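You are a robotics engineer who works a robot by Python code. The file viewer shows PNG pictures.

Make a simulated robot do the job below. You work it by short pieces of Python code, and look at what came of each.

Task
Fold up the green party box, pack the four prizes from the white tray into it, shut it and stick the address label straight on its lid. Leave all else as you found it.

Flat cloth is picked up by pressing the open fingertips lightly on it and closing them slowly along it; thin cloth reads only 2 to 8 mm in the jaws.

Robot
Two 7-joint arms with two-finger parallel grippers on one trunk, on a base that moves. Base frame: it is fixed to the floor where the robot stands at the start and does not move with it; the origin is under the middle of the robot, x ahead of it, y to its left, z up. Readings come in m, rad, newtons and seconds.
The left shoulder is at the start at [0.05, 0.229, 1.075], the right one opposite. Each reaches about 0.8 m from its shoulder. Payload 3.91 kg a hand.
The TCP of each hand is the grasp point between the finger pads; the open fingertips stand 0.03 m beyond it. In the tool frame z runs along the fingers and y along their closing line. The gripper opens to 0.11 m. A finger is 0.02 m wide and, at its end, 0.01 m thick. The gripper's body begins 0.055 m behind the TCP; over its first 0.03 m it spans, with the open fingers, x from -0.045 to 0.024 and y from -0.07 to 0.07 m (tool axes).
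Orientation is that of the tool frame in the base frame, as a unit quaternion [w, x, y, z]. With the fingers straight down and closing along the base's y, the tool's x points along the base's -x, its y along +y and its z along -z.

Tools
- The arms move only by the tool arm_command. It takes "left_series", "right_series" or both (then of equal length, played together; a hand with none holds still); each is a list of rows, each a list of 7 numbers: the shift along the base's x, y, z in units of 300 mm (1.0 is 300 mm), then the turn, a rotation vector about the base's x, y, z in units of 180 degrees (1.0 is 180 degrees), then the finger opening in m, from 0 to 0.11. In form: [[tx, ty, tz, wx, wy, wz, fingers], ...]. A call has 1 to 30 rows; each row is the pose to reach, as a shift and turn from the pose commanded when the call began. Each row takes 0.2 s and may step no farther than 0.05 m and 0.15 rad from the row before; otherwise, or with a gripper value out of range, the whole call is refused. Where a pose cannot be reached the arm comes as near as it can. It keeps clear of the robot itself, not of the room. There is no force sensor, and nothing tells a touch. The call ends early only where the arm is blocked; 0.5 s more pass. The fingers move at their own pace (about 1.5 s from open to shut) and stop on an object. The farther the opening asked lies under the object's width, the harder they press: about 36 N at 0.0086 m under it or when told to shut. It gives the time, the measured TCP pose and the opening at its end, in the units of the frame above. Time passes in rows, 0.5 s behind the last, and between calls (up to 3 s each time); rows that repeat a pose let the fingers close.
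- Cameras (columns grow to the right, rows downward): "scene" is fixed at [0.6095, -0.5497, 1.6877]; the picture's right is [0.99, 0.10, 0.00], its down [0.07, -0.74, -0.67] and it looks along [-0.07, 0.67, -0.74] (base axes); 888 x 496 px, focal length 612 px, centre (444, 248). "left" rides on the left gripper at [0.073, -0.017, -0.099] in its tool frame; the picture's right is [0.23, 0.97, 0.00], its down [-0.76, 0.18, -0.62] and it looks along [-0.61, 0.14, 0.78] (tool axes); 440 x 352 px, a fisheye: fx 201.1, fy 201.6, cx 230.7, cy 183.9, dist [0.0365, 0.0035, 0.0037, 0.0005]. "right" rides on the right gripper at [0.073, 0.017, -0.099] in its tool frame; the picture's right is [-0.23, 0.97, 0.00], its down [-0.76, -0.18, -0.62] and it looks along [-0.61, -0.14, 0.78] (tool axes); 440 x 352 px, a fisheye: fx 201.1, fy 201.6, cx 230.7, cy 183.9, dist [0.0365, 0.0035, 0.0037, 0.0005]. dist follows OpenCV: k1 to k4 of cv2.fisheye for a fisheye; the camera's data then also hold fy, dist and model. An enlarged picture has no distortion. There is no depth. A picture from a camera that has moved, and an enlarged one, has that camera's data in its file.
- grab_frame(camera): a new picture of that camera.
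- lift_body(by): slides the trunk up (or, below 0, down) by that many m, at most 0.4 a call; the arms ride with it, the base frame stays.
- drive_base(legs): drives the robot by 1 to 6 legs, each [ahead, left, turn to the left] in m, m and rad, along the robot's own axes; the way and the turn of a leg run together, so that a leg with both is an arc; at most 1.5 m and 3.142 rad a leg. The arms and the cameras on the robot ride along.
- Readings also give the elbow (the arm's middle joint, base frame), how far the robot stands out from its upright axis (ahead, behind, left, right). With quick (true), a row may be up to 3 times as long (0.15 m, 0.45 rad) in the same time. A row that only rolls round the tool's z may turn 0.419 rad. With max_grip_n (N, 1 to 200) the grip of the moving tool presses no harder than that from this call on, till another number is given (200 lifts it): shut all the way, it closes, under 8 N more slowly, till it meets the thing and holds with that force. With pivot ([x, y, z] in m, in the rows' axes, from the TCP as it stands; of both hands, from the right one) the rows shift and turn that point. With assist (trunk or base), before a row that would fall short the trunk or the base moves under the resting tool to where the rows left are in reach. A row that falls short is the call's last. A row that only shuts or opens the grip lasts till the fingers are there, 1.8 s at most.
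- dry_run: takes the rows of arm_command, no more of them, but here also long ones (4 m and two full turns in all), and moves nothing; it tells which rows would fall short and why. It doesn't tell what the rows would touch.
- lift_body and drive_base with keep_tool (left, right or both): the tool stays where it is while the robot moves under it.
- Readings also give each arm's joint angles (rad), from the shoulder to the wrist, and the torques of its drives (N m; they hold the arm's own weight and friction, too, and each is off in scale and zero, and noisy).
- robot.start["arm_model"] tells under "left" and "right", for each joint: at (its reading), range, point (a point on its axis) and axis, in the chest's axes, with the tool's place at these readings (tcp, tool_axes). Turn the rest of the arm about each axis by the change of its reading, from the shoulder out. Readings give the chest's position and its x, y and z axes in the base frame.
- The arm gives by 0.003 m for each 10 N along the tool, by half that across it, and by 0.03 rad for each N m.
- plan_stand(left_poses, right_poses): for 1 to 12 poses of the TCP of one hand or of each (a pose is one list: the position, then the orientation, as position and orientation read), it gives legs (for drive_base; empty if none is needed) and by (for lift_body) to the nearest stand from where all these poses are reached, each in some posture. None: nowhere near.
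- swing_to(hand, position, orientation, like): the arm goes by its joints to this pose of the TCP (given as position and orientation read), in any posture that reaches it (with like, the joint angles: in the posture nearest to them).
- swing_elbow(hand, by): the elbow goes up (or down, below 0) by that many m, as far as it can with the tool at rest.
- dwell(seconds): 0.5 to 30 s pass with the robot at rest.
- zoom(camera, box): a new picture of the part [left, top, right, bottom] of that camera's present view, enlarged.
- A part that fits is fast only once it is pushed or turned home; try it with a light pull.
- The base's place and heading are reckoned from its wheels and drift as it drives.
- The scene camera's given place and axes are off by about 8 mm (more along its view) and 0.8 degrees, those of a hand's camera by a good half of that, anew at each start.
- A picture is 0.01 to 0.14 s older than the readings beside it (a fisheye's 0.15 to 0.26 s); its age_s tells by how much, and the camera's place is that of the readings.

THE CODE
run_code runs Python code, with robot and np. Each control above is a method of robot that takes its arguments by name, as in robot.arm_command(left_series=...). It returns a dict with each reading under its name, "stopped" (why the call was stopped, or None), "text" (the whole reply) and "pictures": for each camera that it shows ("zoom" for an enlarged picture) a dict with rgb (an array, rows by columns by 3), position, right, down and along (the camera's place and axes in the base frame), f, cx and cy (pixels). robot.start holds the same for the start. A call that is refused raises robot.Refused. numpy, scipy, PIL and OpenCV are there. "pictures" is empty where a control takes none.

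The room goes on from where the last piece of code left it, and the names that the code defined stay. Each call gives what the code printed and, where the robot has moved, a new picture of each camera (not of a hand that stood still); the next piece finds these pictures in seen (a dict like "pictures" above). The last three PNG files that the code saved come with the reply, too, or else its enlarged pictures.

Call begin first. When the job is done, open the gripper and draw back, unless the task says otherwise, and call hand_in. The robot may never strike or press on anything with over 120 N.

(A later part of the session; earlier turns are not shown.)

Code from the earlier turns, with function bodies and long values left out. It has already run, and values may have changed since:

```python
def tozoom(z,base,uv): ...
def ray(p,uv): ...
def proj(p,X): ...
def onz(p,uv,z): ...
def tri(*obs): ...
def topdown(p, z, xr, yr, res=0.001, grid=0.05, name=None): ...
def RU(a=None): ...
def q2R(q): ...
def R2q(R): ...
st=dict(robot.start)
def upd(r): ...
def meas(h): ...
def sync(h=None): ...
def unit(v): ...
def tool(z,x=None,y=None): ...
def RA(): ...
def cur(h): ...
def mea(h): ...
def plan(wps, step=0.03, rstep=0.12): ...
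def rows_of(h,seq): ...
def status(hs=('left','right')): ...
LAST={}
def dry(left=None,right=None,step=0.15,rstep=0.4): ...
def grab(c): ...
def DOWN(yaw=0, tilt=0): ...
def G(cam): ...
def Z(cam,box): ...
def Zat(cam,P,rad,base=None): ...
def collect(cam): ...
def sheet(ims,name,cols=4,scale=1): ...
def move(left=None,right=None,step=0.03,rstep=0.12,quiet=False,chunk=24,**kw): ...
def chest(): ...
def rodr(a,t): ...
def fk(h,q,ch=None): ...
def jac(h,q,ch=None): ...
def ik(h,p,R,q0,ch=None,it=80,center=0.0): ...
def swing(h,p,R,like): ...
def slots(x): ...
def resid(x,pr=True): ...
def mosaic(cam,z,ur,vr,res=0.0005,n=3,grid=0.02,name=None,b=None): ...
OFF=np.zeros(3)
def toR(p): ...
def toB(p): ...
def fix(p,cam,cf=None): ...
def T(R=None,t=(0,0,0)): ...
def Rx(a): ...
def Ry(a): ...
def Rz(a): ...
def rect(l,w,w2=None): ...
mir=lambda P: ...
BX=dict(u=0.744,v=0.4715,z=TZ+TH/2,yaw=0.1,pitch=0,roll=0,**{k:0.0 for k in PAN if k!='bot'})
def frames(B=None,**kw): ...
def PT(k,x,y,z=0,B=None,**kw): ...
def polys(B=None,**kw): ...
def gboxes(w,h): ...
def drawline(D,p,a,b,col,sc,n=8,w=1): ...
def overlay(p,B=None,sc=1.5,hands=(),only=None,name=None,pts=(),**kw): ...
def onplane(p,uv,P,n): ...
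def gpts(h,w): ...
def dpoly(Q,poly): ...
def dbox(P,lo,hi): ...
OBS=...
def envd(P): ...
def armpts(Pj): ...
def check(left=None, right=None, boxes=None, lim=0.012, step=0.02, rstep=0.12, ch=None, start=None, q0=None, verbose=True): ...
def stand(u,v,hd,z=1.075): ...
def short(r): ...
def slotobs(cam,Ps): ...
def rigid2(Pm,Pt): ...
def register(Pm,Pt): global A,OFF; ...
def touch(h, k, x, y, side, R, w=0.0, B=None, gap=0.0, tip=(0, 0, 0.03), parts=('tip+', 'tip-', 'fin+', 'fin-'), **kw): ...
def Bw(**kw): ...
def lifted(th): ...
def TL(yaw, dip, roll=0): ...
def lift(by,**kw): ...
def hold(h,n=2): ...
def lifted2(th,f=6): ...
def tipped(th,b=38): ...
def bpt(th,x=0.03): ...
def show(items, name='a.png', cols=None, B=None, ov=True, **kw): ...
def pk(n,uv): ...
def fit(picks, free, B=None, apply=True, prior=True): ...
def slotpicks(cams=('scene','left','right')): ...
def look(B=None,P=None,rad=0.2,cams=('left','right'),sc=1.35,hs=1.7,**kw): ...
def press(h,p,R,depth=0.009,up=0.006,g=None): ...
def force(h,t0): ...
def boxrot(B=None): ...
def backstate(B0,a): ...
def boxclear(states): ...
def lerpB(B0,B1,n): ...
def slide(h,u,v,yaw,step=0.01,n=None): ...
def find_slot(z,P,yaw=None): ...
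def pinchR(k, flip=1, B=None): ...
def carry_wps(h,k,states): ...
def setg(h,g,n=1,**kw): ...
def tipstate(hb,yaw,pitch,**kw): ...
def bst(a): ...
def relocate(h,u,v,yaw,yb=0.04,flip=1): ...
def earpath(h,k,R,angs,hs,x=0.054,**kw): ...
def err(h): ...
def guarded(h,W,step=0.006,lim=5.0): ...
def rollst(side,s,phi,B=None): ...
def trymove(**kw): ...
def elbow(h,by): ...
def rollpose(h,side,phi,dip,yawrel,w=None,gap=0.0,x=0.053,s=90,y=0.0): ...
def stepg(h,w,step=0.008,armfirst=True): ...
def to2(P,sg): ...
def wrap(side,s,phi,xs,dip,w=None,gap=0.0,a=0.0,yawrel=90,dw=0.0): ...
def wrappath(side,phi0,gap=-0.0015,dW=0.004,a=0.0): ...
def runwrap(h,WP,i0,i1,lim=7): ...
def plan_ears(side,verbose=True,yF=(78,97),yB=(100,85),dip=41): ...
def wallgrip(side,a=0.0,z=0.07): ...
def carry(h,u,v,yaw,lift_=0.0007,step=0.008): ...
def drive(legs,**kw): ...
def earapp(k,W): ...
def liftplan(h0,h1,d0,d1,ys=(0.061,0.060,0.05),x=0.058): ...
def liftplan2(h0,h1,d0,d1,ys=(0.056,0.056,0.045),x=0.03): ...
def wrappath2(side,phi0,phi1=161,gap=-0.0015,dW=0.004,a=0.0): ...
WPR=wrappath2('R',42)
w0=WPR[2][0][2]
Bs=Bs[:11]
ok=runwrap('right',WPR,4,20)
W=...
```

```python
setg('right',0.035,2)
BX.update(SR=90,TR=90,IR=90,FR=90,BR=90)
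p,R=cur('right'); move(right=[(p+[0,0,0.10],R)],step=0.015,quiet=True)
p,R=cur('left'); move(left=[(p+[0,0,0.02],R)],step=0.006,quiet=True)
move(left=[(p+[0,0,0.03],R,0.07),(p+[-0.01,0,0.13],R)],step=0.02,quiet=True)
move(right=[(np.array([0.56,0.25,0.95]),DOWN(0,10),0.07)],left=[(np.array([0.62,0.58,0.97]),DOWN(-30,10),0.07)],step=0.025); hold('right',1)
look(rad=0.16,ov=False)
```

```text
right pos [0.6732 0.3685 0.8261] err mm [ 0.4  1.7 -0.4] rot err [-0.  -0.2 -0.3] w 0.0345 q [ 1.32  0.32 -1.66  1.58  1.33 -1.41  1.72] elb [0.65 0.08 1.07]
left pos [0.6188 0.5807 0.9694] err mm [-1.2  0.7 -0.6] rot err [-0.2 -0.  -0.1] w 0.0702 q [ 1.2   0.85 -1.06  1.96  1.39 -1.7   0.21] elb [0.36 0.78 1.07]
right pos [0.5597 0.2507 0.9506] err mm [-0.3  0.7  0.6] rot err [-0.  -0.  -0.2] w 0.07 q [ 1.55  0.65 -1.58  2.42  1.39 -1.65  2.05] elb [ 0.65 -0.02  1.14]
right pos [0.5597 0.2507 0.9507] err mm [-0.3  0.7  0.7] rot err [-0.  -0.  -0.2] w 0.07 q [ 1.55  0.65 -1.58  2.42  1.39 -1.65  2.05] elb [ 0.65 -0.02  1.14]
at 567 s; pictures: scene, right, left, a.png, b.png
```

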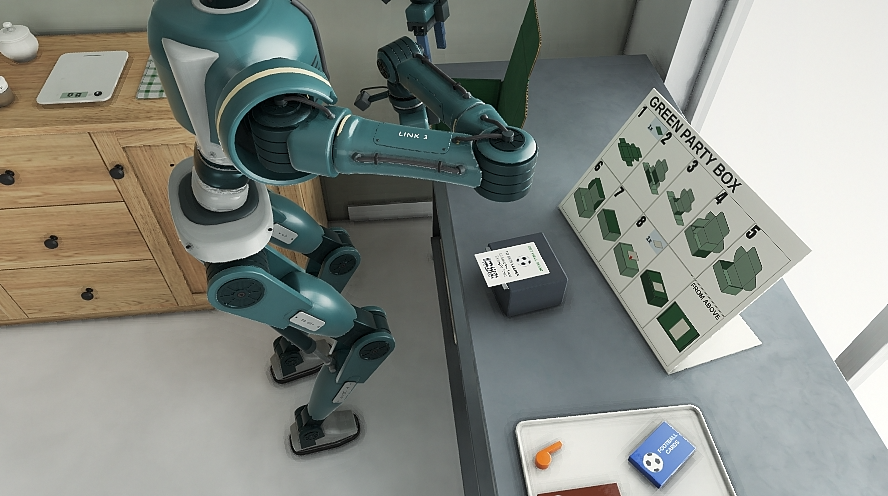

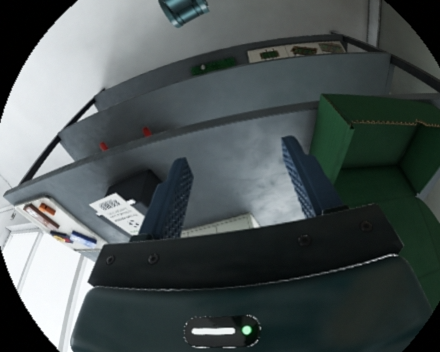

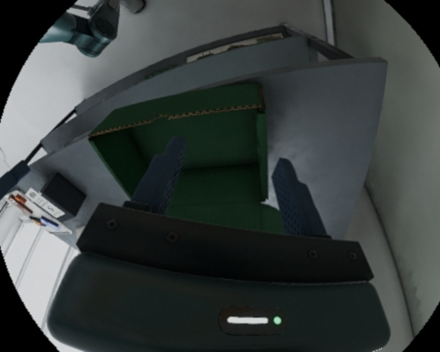

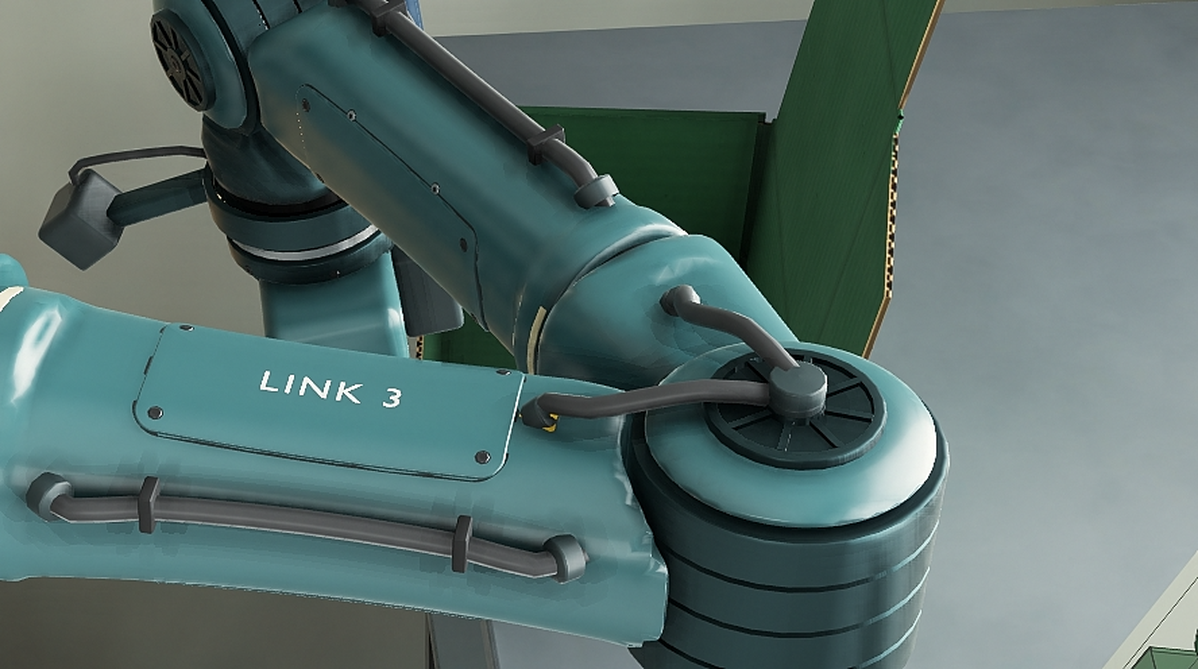

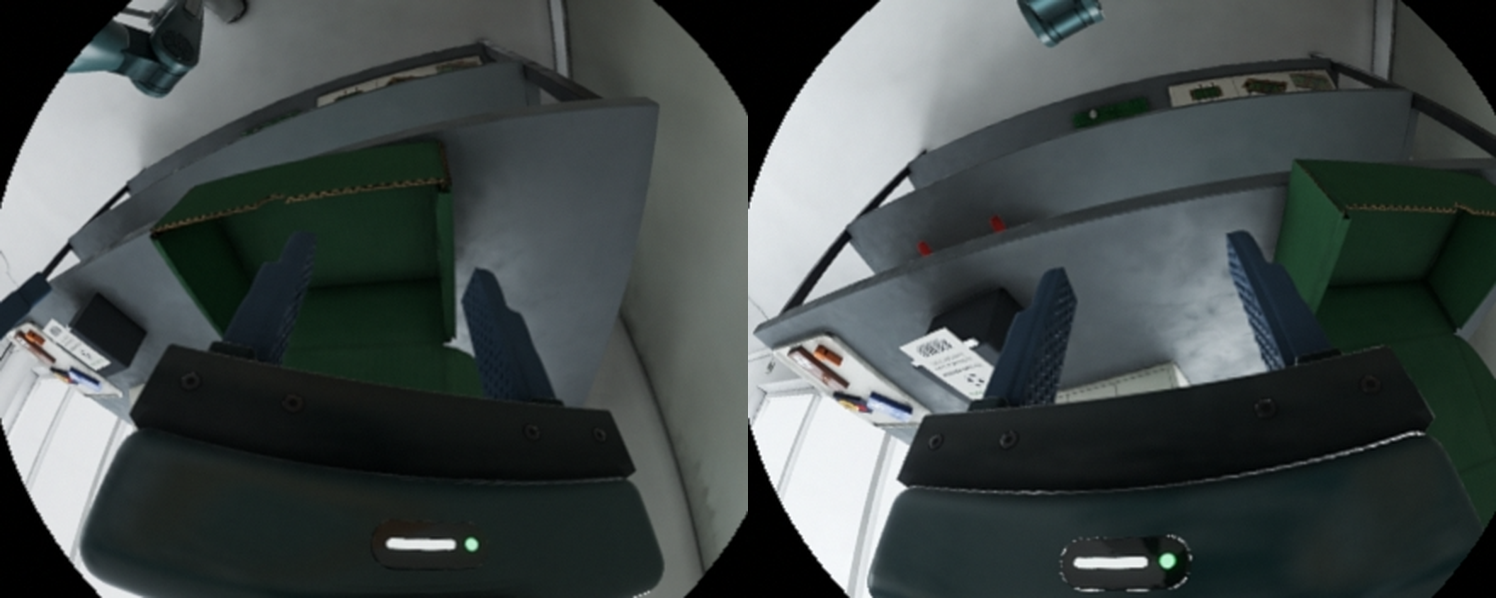

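```python
pg,Rg=wallgrip('L')
move(left=[(pg+[0,0,0.07],Rg,0.035)],step=0.025,quiet=True); move(left=[(pg,Rg)],step=0.012); setg('left',0.0,1)
W,sts=carry('left',0.718,0.345,0,lift_=0.001)
res,_=check(left=W,boxes=sts+sts[-1:],lim=0.03,verbose=False); print({k:(round(v[0]*1000),v[1]) for k,v in res.items() if k[0]!='left' or k[2] in OBS}); r=dry(left=W)
assert 'every row' in r['text']
move(left=W,step=0.01,rstep=0.06); BX.update(sts[-1]); setg('left',0.035,1)
p,R=cur('left'); move(left=[(p+[0,0,0.07],R),(np.array([0.60,0.50,0.97]),DOWN(-10,20),0.07)],step=0.02); hold('left',1)
look(rad=0.17)
```

```text
left pos [0.7036 0.5931 0.8496] err mm [-1.6 -0.6 -1.9] rot err [-0.2  0.  -0.3] w 0.0354 q [ 1.13  0.54 -1.2   1.38  1.18 -1.62  0.33] elb [0.43 0.72 1.03]
left pos [0.7037 0.5932 0.8495] err mm [-1.6 -0.5 -2. ] rot err [-0.1  0.  -0.3] w 0.0089 q [ 1.13  0.54 -1.2   1.38  1.18 -1.62  0.33] elb [0.43 0.72 1.03]
{'disp': (0.089, 'DR', 1), 'cab': (0.354, 'FL', 0), 'wall': (0.44, 'DL', 0), 'stand': (0.054, 'SR', 1), 'standbase': (0.055, 'SR', 1)}
{}
every row is in reach
left pos [0.7161 0.4608 0.8509] err mm [-1.9  0.8 -0.1] rot err [-0.1  0.2 -0.3] w 0.0087 q [ 1.15  0.26 -1.26  1.34  1.13 -1.66  0.71] elb [0.48 0.65 1.02]
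left pos [0.7162 0.4607 0.8509] err mm [-1.8  0.7 -0.1] rot err [0.  0.1 0.2] w 0.0347 q [ 1.15  0.26 -1.26  1.34  1.13 -1.66  0.72] elb [0.48 0.64 1.02]
left pos [0.5979 0.4999 0.9692] err mm [-2.1 -0.1 -0.8] rot err [-0.2  0.1 -0.2] w 0.0696 q [ 1.14  0.73 -1.07  2.22  1.15 -1.7   0.86] elb [0.39 0.75 1.05]
left pos [0.5977 0.5    0.9691] err mm [-2.3 -0.  -0.9] rot err [-0.2  0.2 -0.2] w 0.0696 q [ 1.14  0.73 -1.07  2.22  1.15 -1.7   0.86] elb [0.39 0.75 1.05]
at 578 s; pictures: scene, left, a.png, b.png
```

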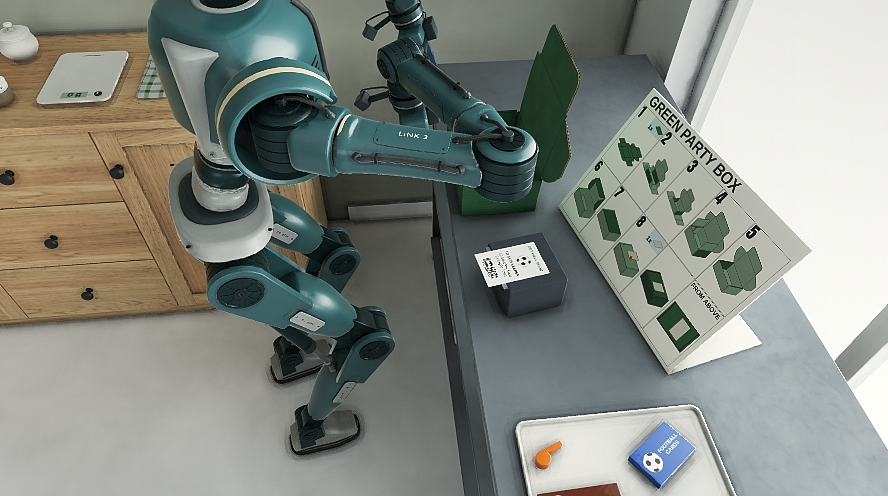

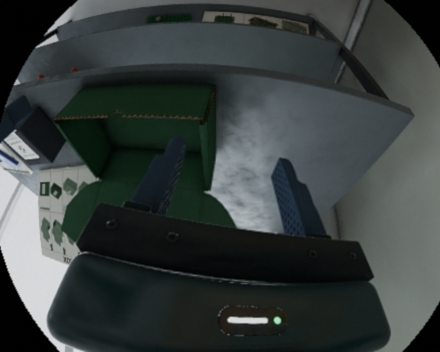

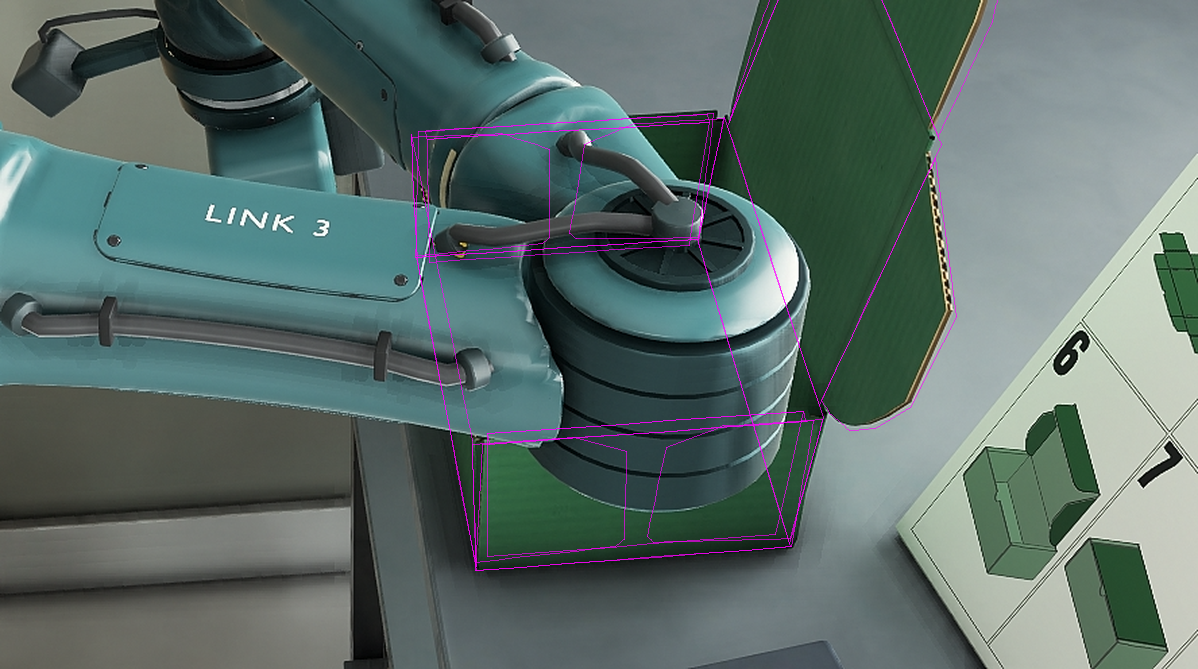

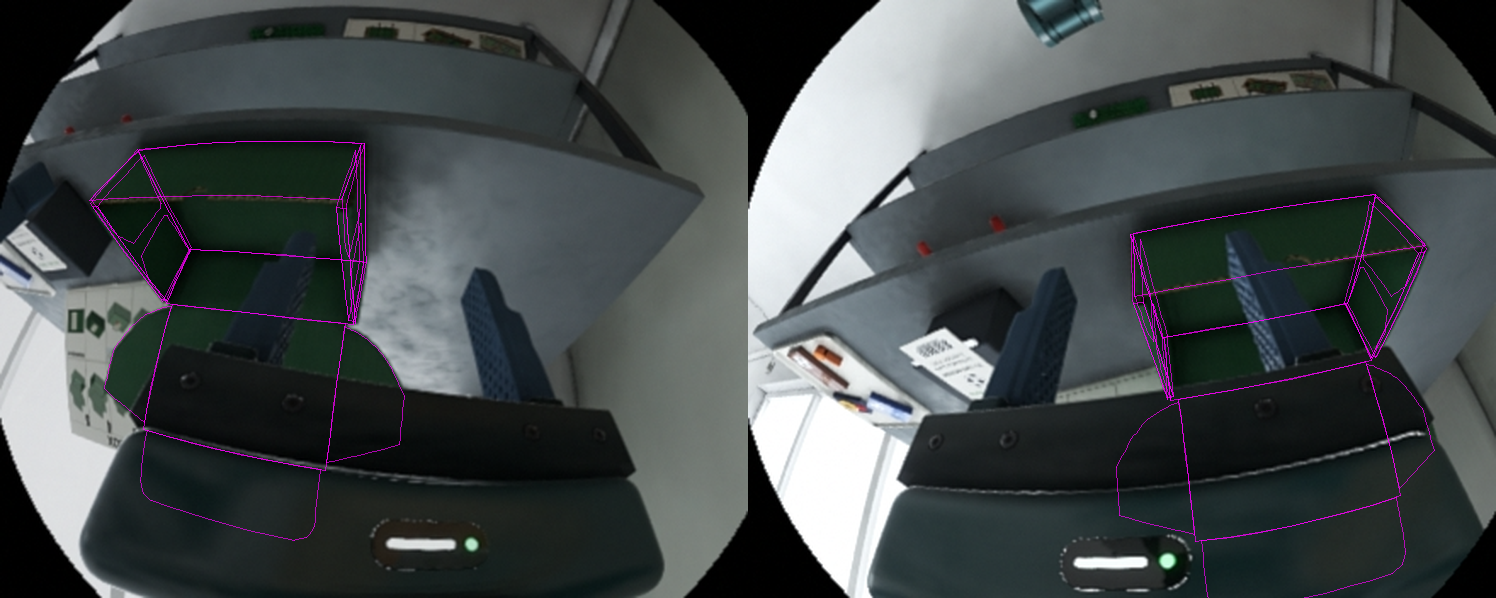

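```python
def rpose():
    x,y,h=st['robot x, y, heading']; p=toR([x,y,0]); return np.array([p[0],p[1],np.degrees(h)-np.degrees(np.arctan2(RU()[1,0],RU()[0,0]))])
def goto(u,v,hd=0.0):
    r=rpose()
    if abs(hd-r[2])>0.3: drive([[0,0,np.radians(hd-r[2])]]); r=rpose()
    d=Rz(-r[2])@np.array([u-r[0],v-r[1],0]); drive([[d[0],d[1],0]]); print('at',np.round(rpose(),3))
print(rpose(),OFF,[ (k,v) for k,v in st.items() if 'stand' in k])
print(short(LAST['r']))
goto(0.26,-0.30,0); status()
```

```text
[ 0.2403  0.2754 15.8133] [-0.0025  0.0035  0.    ] [('stands out', [0.442, 0.295, 0.491, 0.457])]
["left joints allow a turn about the tool's z of: [4.014, -2.269]", 'trunk travel left (down, up): [-0.362, 0.141]', 'robot x, y, heading: [0.1805, 0.3168, 0.487]', 'chest position: [0.1817, 0.3151, 1.1432]']
['trunk travel left (down, up): [-0.363, 0.14]', 'robot x, y, heading: [0.1839, 0.3143, 0.217]', 'chest position: [0.1817, 0.3152, 1.1431]']
['trunk travel left (down, up): [-0.363, 0.14]', 'robot x, y, heading: [0.3132, -0.2411, 0.187]', 'chest position: [0.31, -0.2429, 1.1431]']
at [ 0.253 -0.298 -1.375]
left pos [ 0.6597 -0.1897  0.9689] err mm [0. 0. 0.] rot err [0. 0. 0.] w 0.0696 q [ 1.14  0.73 -1.07  2.22  1.15 -1.7   0.86] elb [0.54 0.12 1.05]
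right pos [ 0.5487 -0.4169  0.9493] err mm [0. 0. 0.] rot err [0. 0. 0.] w 0.07 q [ 1.55  0.65 -1.58  2.42  1.39 -1.65  2.05] elb [ 0.55 -0.71  1.14]
at 584 s; pictures: scene, right, left
```

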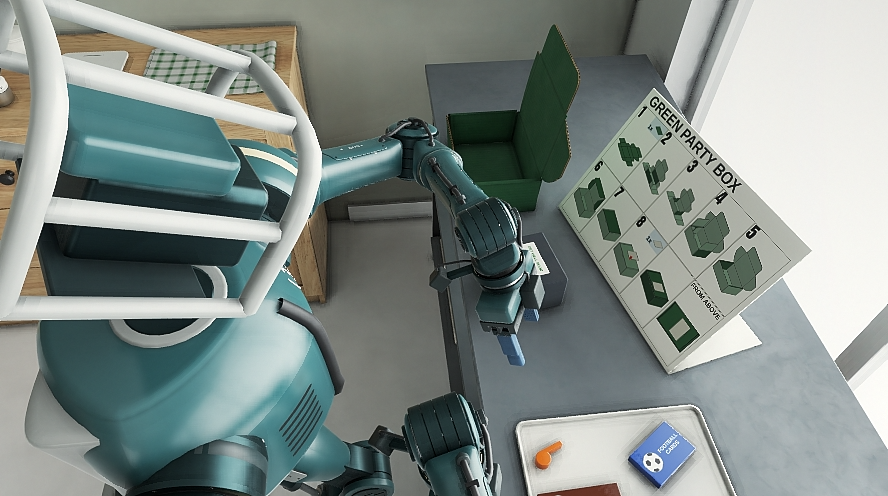

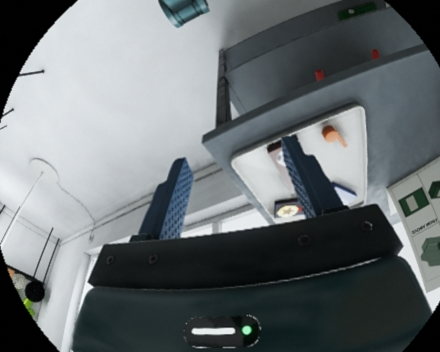

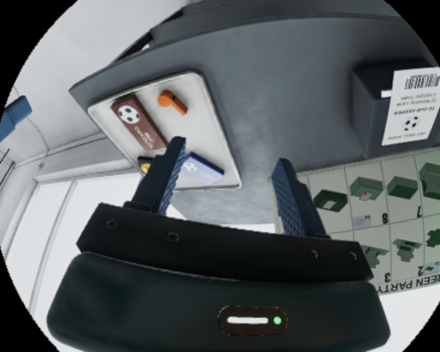

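```python
goto(0.335,-0.32,rpose()[2])
move(left=[(np.array([0.70,-0.10,0.98]),DOWN(-60,0),0.07)],right=[(np.array([0.84,-0.40,0.99]),DOWN(0,0),0.10)],step=0.03); hold('right',2)
mosaic('right',0.795,(0.63,1.0),(-0.62,-0.20),res=0.0004,name='a.png');
show([(G('left'),1.7),(G('right'),1.7)],'b.png',ov=False)
```

```text
['trunk travel left (down, up): [-0.363, 0.14]', 'robot x, y, heading: [0.3832, -0.2459, 0.191]', 'chest position: [0.3853, -0.2463, 1.1435]', "stopped in leg 1: the robot was blocked (the scanner: something stands in the base's way); the commanded pose is now the measured one"]
at [ 0.321 -0.317 -1.146]
left pos [ 0.7016 -0.0995  0.9788] err mm [ 1.6  0.5 -1.2] rot err [-0.1 -0.1 -0.2] w 0.0696 q [ 1.26  1.   -1.1   2.15  1.54 -1.83  0.09] elb [0.56 0.15 1.09]
right pos [ 0.8367 -0.3999  0.9911] err mm [-3.3  0.1  1.1] rot err [-0.  -0.1 -0. ] w 0.0996 q [ 1.61  0.35 -1.51  1.4   1.6  -1.66  1.02] elb [ 0.66 -0.65  1.15]
right pos [ 0.8372 -0.4001  0.9909] err mm [-2.8 -0.1  0.9] rot err [ 0.  0. -0.] w 0.0996 q [ 1.61  0.35 -1.5   1.39  1.6  -1.66  1.02] elb [ 0.66 -0.65  1.15]
at 591 s; pictures: scene, right, left, a.png, b.png
```

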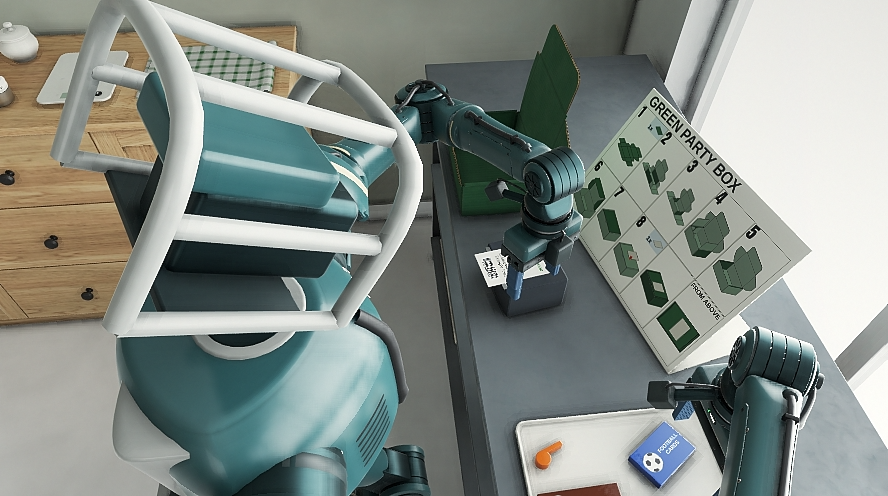

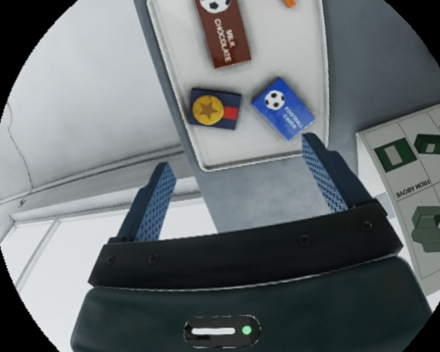

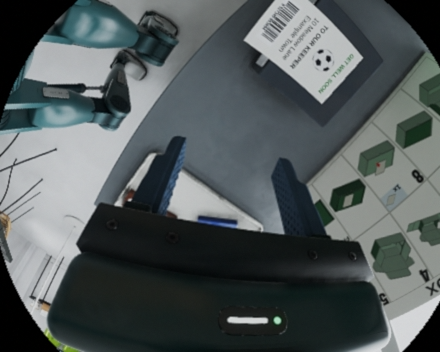

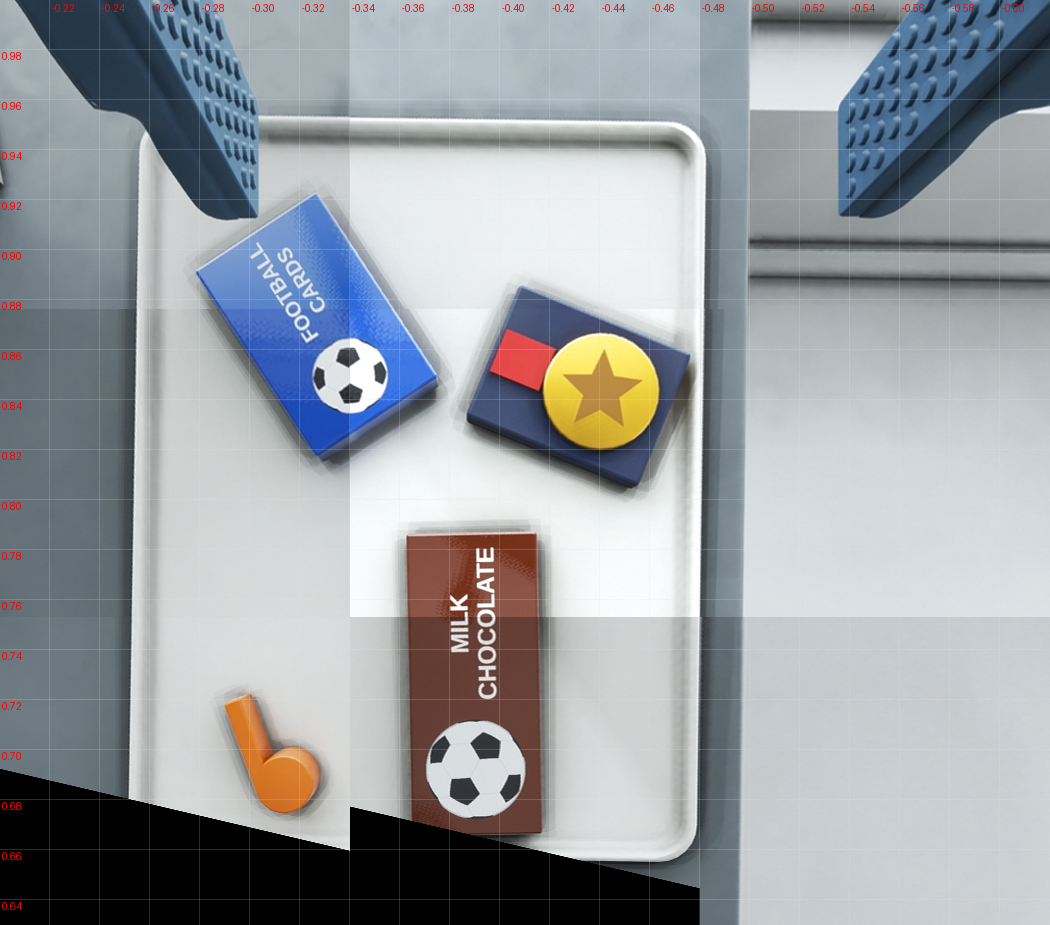

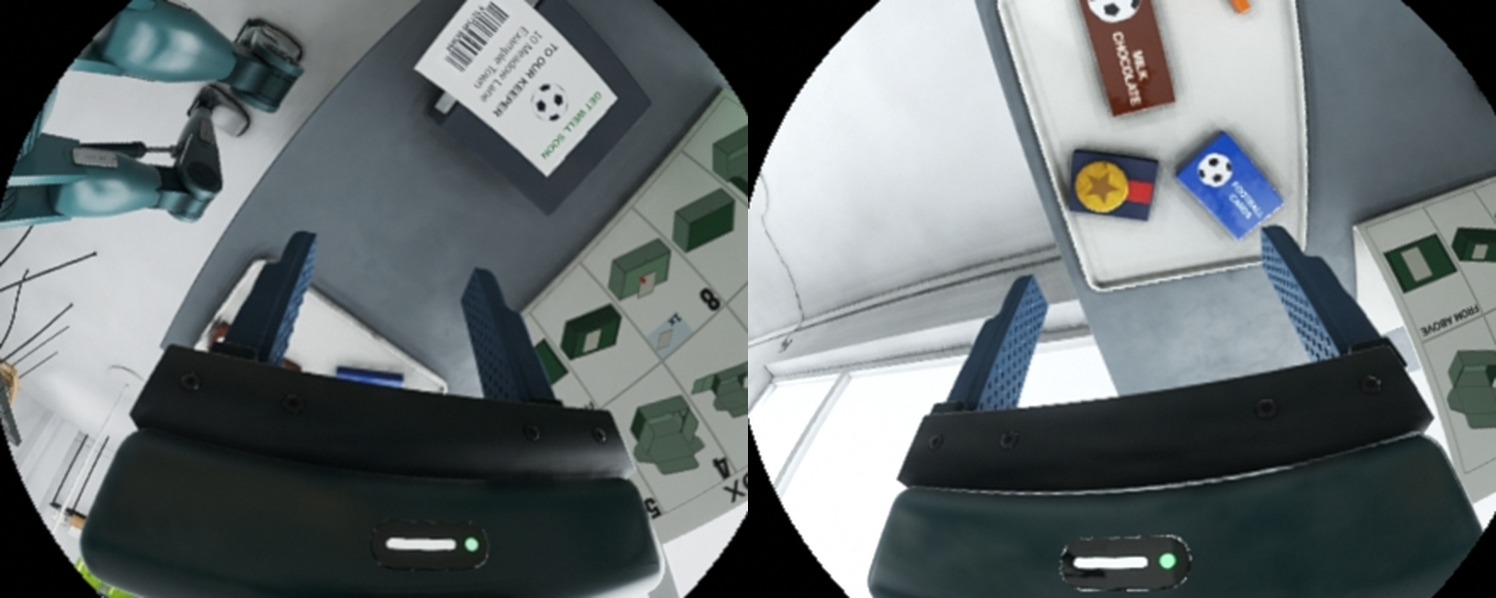

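```python
C1=G('right')['position'].copy()
move(right=[(np.array([0.70,-0.385,0.97]),DOWN(0,0),0.11)],step=0.03); hold('right',2)
C2=G('right')['position'].copy()
mosaic('right',0.795,(0.63,1.0),(-0.62,-0.20),res=0.0004,name='a.png');
show([(Zat('scene',[0.80,-0.31,0.79],0.09),1.3)],'b.png',ov=False); print(C1,C2)
```

```text
right pos [ 0.6998 -0.3849  0.9688] err mm [-0.2  0.1 -1.2] rot err [-0.  -0.2 -0. ] w 0.1096 q [ 1.55  0.49 -1.5   1.98  1.57 -1.63  1.47] elb [ 0.65 -0.68  1.14]
right pos [ 0.6988 -0.3861  0.9691] err mm [-1.2 -1.1 -0.9] rot err [ 0.  0. -0.] w 0.1096 q [ 1.55  0.48 -1.5   1.97  1.57 -1.63  1.47] elb [ 0.65 -0.68  1.14]
[ 0.7632 -0.3852  1.0889] [ 0.6253 -0.3718  1.0686]
at 593 s; pictures: scene, right, a.png, b.png
```

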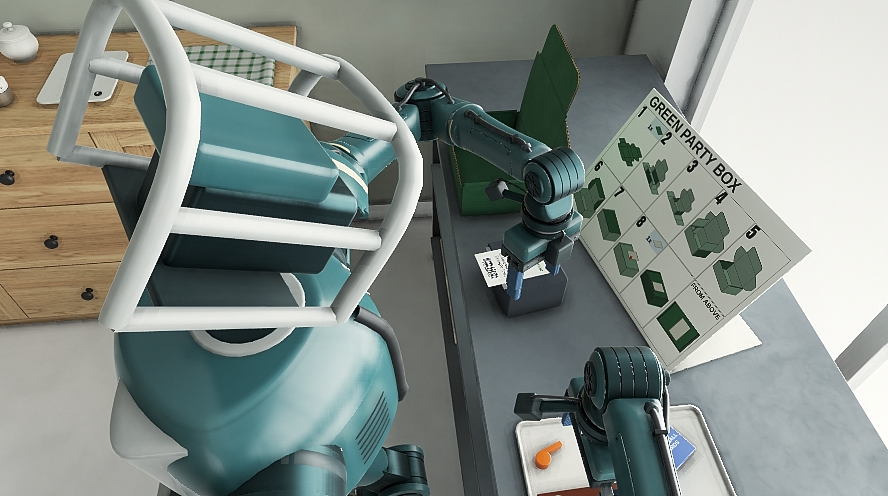

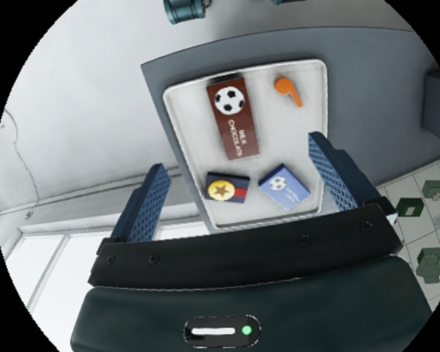

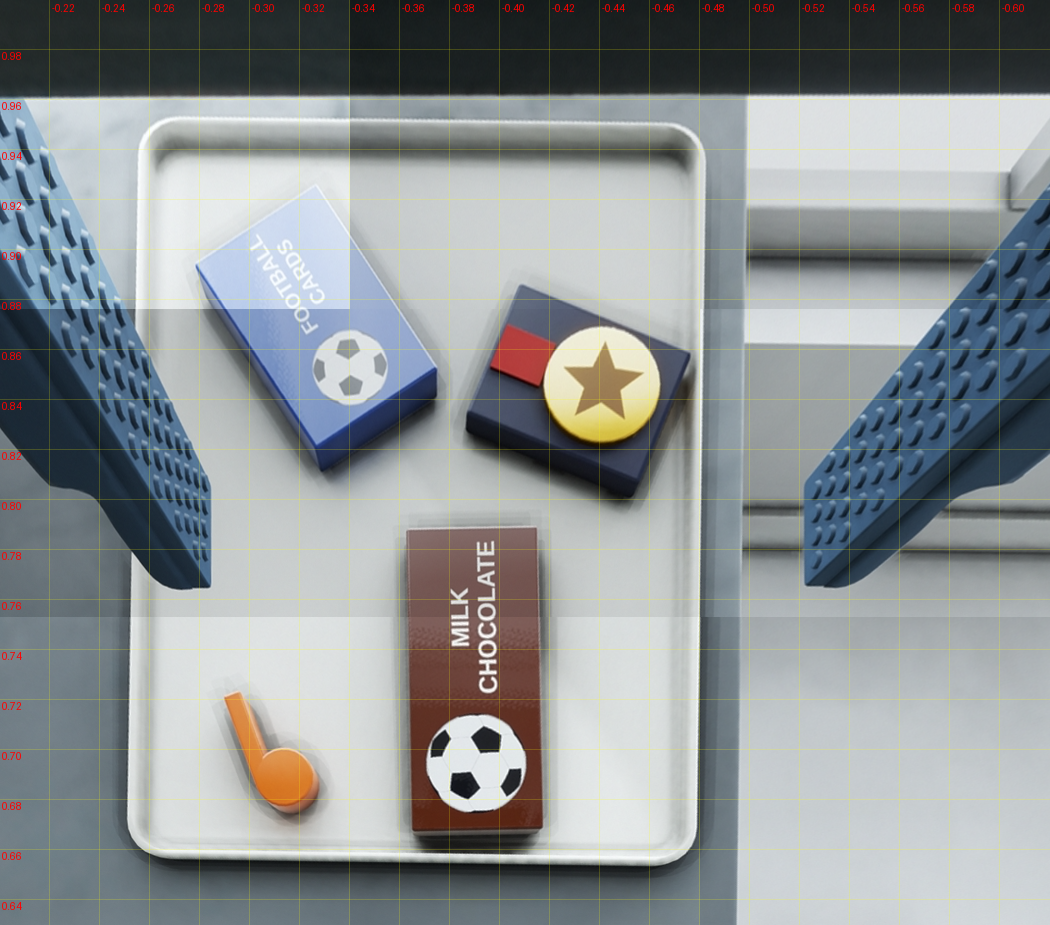

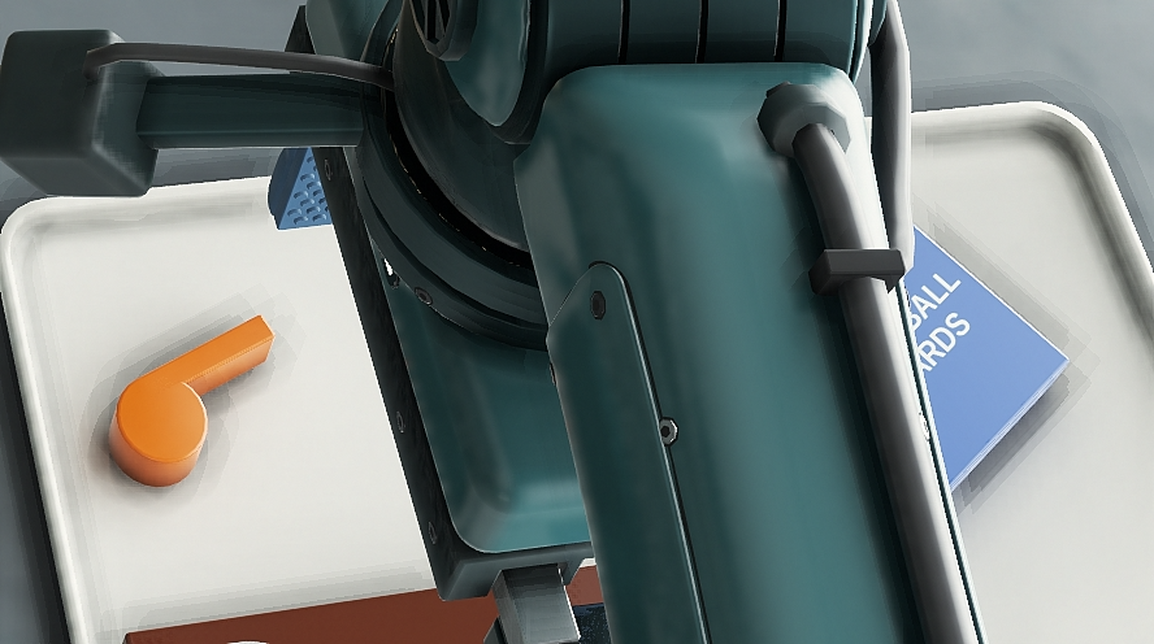

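```python
def mt(p1,p2):
    out=[]
    A_=np.zeros((3,3)); b_=np.zeros(3)
    for C,(x,y) in ((C1,p1),(C2,p2)):
        d=unit(np.array([1.0-y*0.0004,-0.20-x*0.0004,0.795])-C); M=np.eye(3)-np.outer(d,d); A_+=M; b_+=M@C
    return np.linalg.solve(A_,b_)
obj={'cards':[((316,194),(316,184)),((196,272),(196,264)),((318,456),(317,447)),((438,377),(437,368))],
'medal':[((520,287),(520,284)),((690,355),(690,354)),((637,484),(637,481)),((467,416),(467,412))],
'choc':[((406,535),(406,527)),((537,533),(537,526)),((542,832),(543,827))],
'whistle':[((285,785),(285,777)),((232,702),(232,694))],
'star':[((603,391),(604,385))],'floor':[((323,461),(322,471)),((632,488),(631,496))],'rim':[((420,119),(420,119)),((600,860),(600,863))]}
PZ={k:np.array([mt(*q) for q in v]) for k,v in obj.items()}
for k,v in PZ.items(): print(k,np.round(v,4).tolist())
def rectinfo(P):
    c=(P[0]+P[2])/2; e1=P[1]-P[0]; e2=P[2]-P[1]
    return np.round(c,4),round(np.linalg.norm(e1[:2]),4),round(np.degrees(np.arctan2(e1[1],e1[0])),1),round(np.linalg.norm(e2[:2]),4),round(np.degrees(np.arctan2(e2[1],e2[0])),1)
for k in ('cards','medal','choc'): print(k,rectinfo(PZ[k]))
```

```text
cards [[0.9186, -0.3277, 0.802], [0.8887, -0.2804, 0.8008], [0.8164, -0.3282, 0.8016], [0.8473, -0.3751, 0.8015]]
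medal [[0.8843, -0.4078, 0.7972], [0.8578, -0.4757, 0.7958], [0.8061, -0.4542, 0.7973], [0.8329, -0.3867, 0.798]]
choc [[0.7855, -0.3627, 0.8011], [0.7864, -0.4141, 0.8003], [0.6685, -0.4164, 0.7991]]
whistle [[0.6877, -0.3155, 0.8014], [0.7201, -0.2947, 0.8013]]
star [[0.8424, -0.4404, 0.7995]]
floor [[0.817, -0.3276, 0.787], [0.8057, -0.4543, 0.7886]]
rim [[0.9524, -0.368, 0.795], [0.6551, -0.4405, 0.7925]]
cards (array([ 0.8675, -0.3279,  0.8018]), np.float64(0.0559), np.float64(122.3), np.float64(0.0866), np.float64(-146.5))
medal (array([ 0.8452, -0.431 ,  0.7973]), np.float64(0.073), np.float64(-111.3), np.float64(0.056), np.float64(157.4))
choc (array([ 0.727 , -0.3896,  0.8001]), np.float64(0.0514), np.float64(-89.1), np.float64(0.1179), np.float64(-178.9))
at 593 s; pictures: none, as the robot has not moved
```

```python
def pick(h,c,yaw,w,ztip=0.7885,up=0.14,force_=15):
    R=DOWN(yaw); p=np.array([c[0],c[1],ztip+0.03])
    r=dry(**{h:[(p+[0,0,0.10],R),(p,R)]}); assert 'every row' in r['text']
    move(**{h:[(p+[0,0,0.10],R,w),(p+[0,0,0.03],R)]},step=0.025,quiet=True); hold(h,1)
    e=mea(h)[0]-cur(h)[0]; p=p-np.r_[e[:2],0]*0.7
    move(**{h:[(p+[0,0,0.01],R),(p,R),(p,R)]},step=0.008)
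    return p,R
def gripup(h,up=0.14,force_=15):
    setg(h,0.0,2,max_grip_n=force_); p,R=cur(h)
    move(**{h:[(p+[0,0,0.015],R)]},step=0.005,quiet=True); move(**{h:[(p+[0,0,up],R)]},step=0.02)
pick('right',(0.727,-0.3896),1,0.075)
show([(G('right'),2)],'b.png',ov=False)
```

```text
every row is in reach
right pos [ 0.7282 -0.3893  0.8484] err mm [ 1.2  0.3 -0.1] rot err [ 0.   0.  -0.1] w 0.0747 q [ 1.36  0.46 -1.66  1.81  1.35 -1.44  1.33] elb [ 0.65 -0.67  1.08]
right pos [ 0.7252 -0.3893  0.819 ] err mm [-1.   0.6  0.5] rot err [-0.1  0.  -0.1] w 0.0747 q [ 1.31  0.45 -1.69  1.78  1.29 -1.4   1.33] elb [ 0.64 -0.67  1.07]
at 597 s; pictures: scene, right, b.png
```

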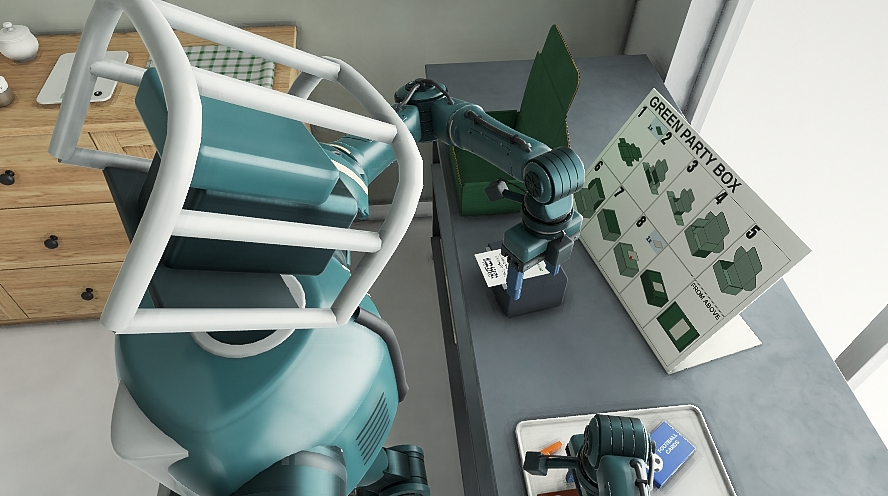

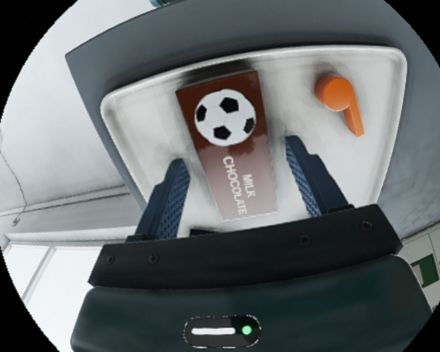

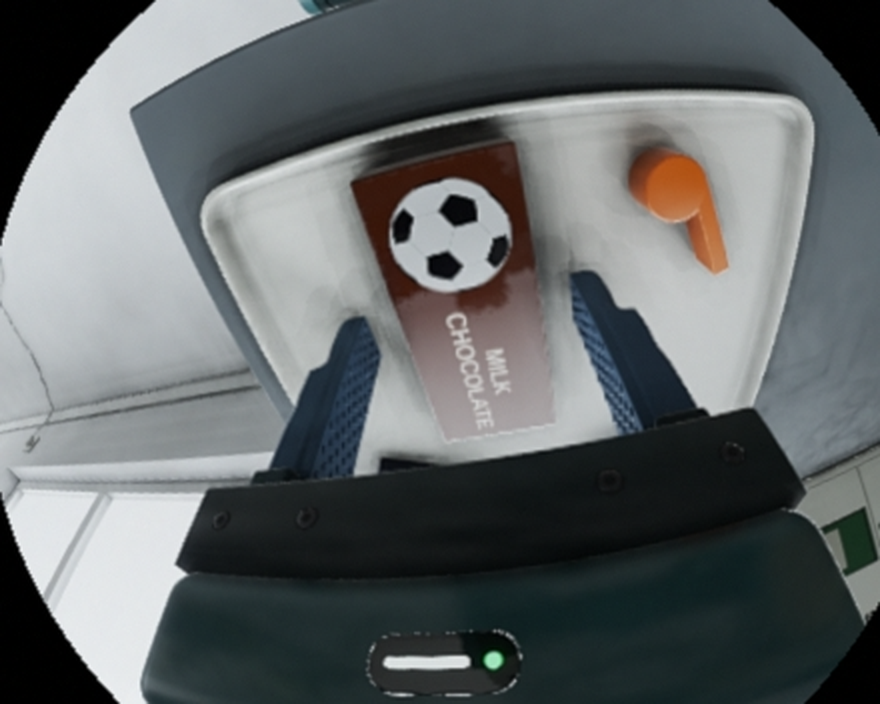

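```python
ZG={'right':mea('right')[0][2]}
gripup('right'); print(st['right_grip_width'])
move(right=[(np.array([0.66,-0.50,0.97]),DOWN(0))],step=0.02)
pick('left',(0.8675,-0.3279),33.0,0.08,ztip=0.788)
show([(G('left'),1.7),(G('right'),1.7)],'b.png',ov=False)
```

```text
right pos [ 0.7253 -0.3891  0.819 ] err mm [-0.9  0.7  0.5] rot err [ 0.   0.  -0.1] w 0.0513 q [ 1.31  0.45 -1.69  1.78  1.29 -1.4   1.33] elb [ 0.64 -0.67  1.07]
right pos [ 0.7245 -0.3895  0.9603] err mm [-1.7  0.3  1.8] rot err [ 0.   0.  -0.1] w 0.0513 q [ 1.53  0.48 -1.52  1.88  1.55 -1.61  1.36] elb [ 0.65 -0.68  1.14]
0.0513
right pos [ 0.6594 -0.4996  0.9706] err mm [-0.6  0.4  0.6] rot err [ 0.2 -0.1 -0. ] w 0.0513 q [ 1.52  0.91 -1.47  2.26  1.58 -1.64  1.32] elb [ 0.57 -0.79  1.14]
every row is in reach
left pos [ 0.8677 -0.3265  0.8453] err mm [ 0.2  1.4 -2.7] rot err [-0.   0.1 -0.2] w 0.0798 q [ 1.22  0.06 -1.32  1.    1.15 -1.57  1.49] elb [ 0.67 -0.1   1.04]
left pos [ 0.8672 -0.3271  0.8172] err mm [-0.2  1.7 -0.8] rot err [-0.   0.1 -0.2] w 0.0798 q [ 1.18  0.04 -1.33  0.94  1.13 -1.52  1.47] elb [ 0.67 -0.1   1.03]
at 609 s; pictures: scene, right, left, b.png
```

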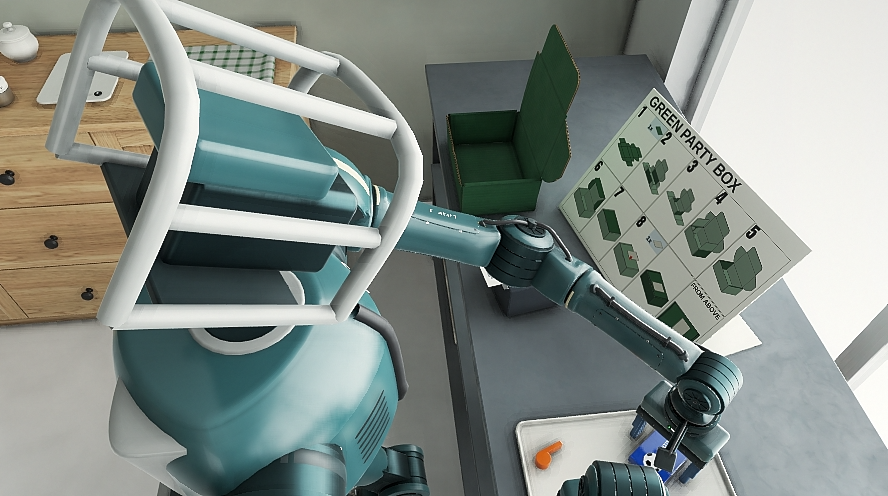

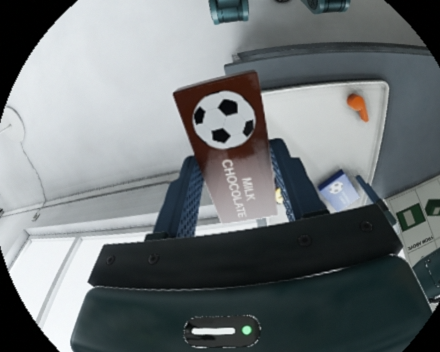

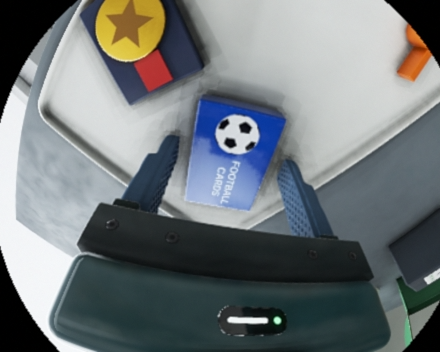

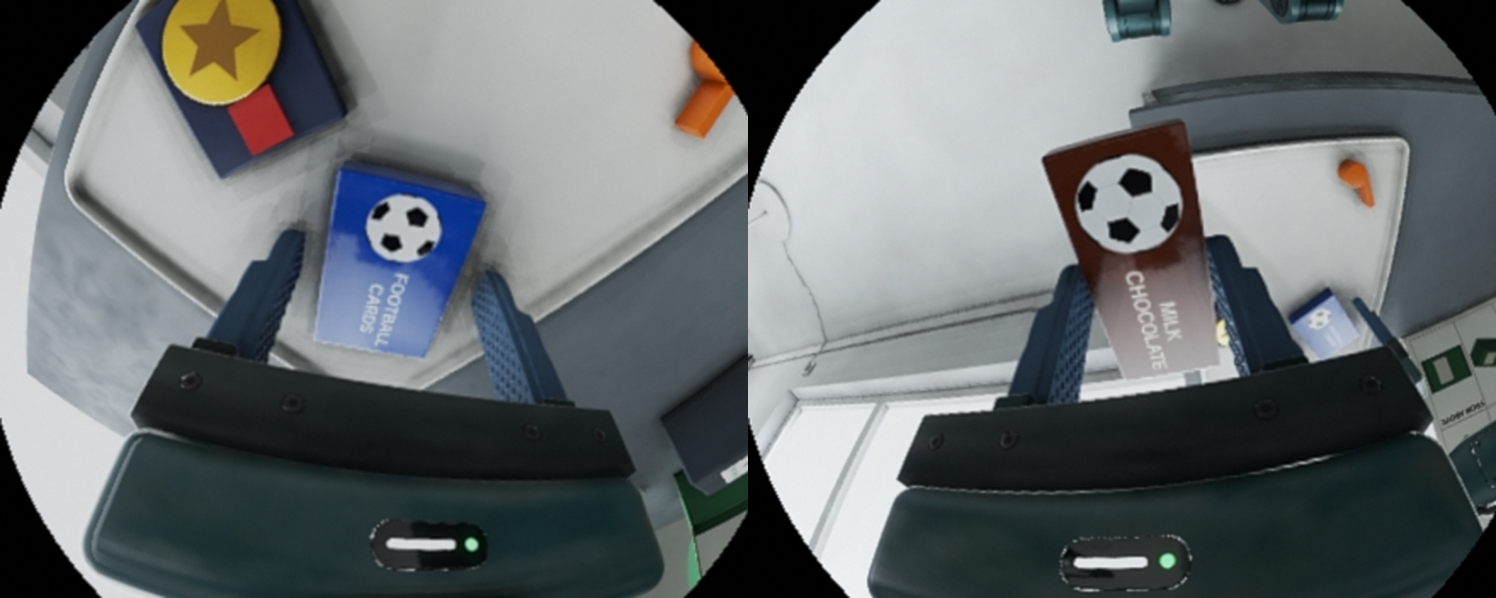

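```python
ZG['left']=mea('left')[0][2]
gripup('left'); 
move(left=[(np.array([0.68,-0.20,0.97]),DOWN(0))],right=[(np.array([0.68,-0.46,0.97]),DOWN(0))],step=0.02)
print(st['left_grip_width'],st['right_grip_width'])
goto(0.26,-0.317,rpose()[2]); goto(0.27,0.27,0); status()
look(rad=0.17)
```

```text
left pos [ 0.8673 -0.3272  0.8171] err mm [-0.1  1.7 -0.9] rot err [-0.   0.1 -0.2] w 0.0572 q [ 1.18  0.04 -1.33  0.94  1.12 -1.52  1.47] elb [ 0.67 -0.1   1.03]
left pos [ 0.8675 -0.3284  0.9577] err mm [ 0.2  0.4 -0.3] rot err [-0.   0.1 -0.4] w 0.0572 q [ 1.38  0.06 -1.22  1.07  1.23 -1.77  1.53] elb [ 0.68 -0.1   1.09]
left pos [ 0.6797 -0.1976  0.9668] err mm [-0.3  2.4 -3.2] rot err [-0.2 -0.1 -0. ] w 0.0572 q [ 1.38  0.72 -1.33  2.17  1.51 -1.74  1.45] elb [0.63 0.09 1.11]
right pos [ 0.6797 -0.4616  0.9701] err mm [-0.3 -1.6  0.1] rot err [ 0.2 -0.1 -0. ] w 0.0513 q [ 1.54  0.75 -1.49  2.15  1.58 -1.63  1.38] elb [ 0.6  -0.75  1.14]
0.0572 0.0513
['trunk travel left (down, up): [-0.369, 0.134]', 'robot x, y, heading: [0.326, -0.2555, 0.184]', 'chest position: [0.3254, -0.2575, 1.1496]']
at [ 0.263 -0.315 -1.547]
['trunk travel left (down, up): [-0.369, 0.134]', 'robot x, y, heading: [0.3216, -0.2596, 0.21]', 'chest position: [0.3255, -0.2577, 1.1496]']
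['trunk travel left (down, up): [-0.369, 0.134]', 'robot x, y, heading: [0.2101, 0.3374, 0.203]', 'chest position: [0.2108, 0.335, 1.1489]']
at [ 0.274  0.289 -0.459]
left pos [0.6297 0.4108 0.9669] err mm [0. 0. 0.] rot err [0. 0. 0.] w 0.0572 q [ 1.38  0.72 -1.33  2.17  1.51 -1.74  1.45] elb [0.57 0.7  1.11]
right pos [0.634  0.1478 0.97  ] err mm [0. 0. 0.] rot err [0. 0. 0.] w 0.0513 q [ 1.54  0.75 -1.49  2.15  1.58 -1.63  1.38] elb [ 0.56 -0.14  1.14]
at 625 s; pictures: scene, right, left, a.png, b.png
```

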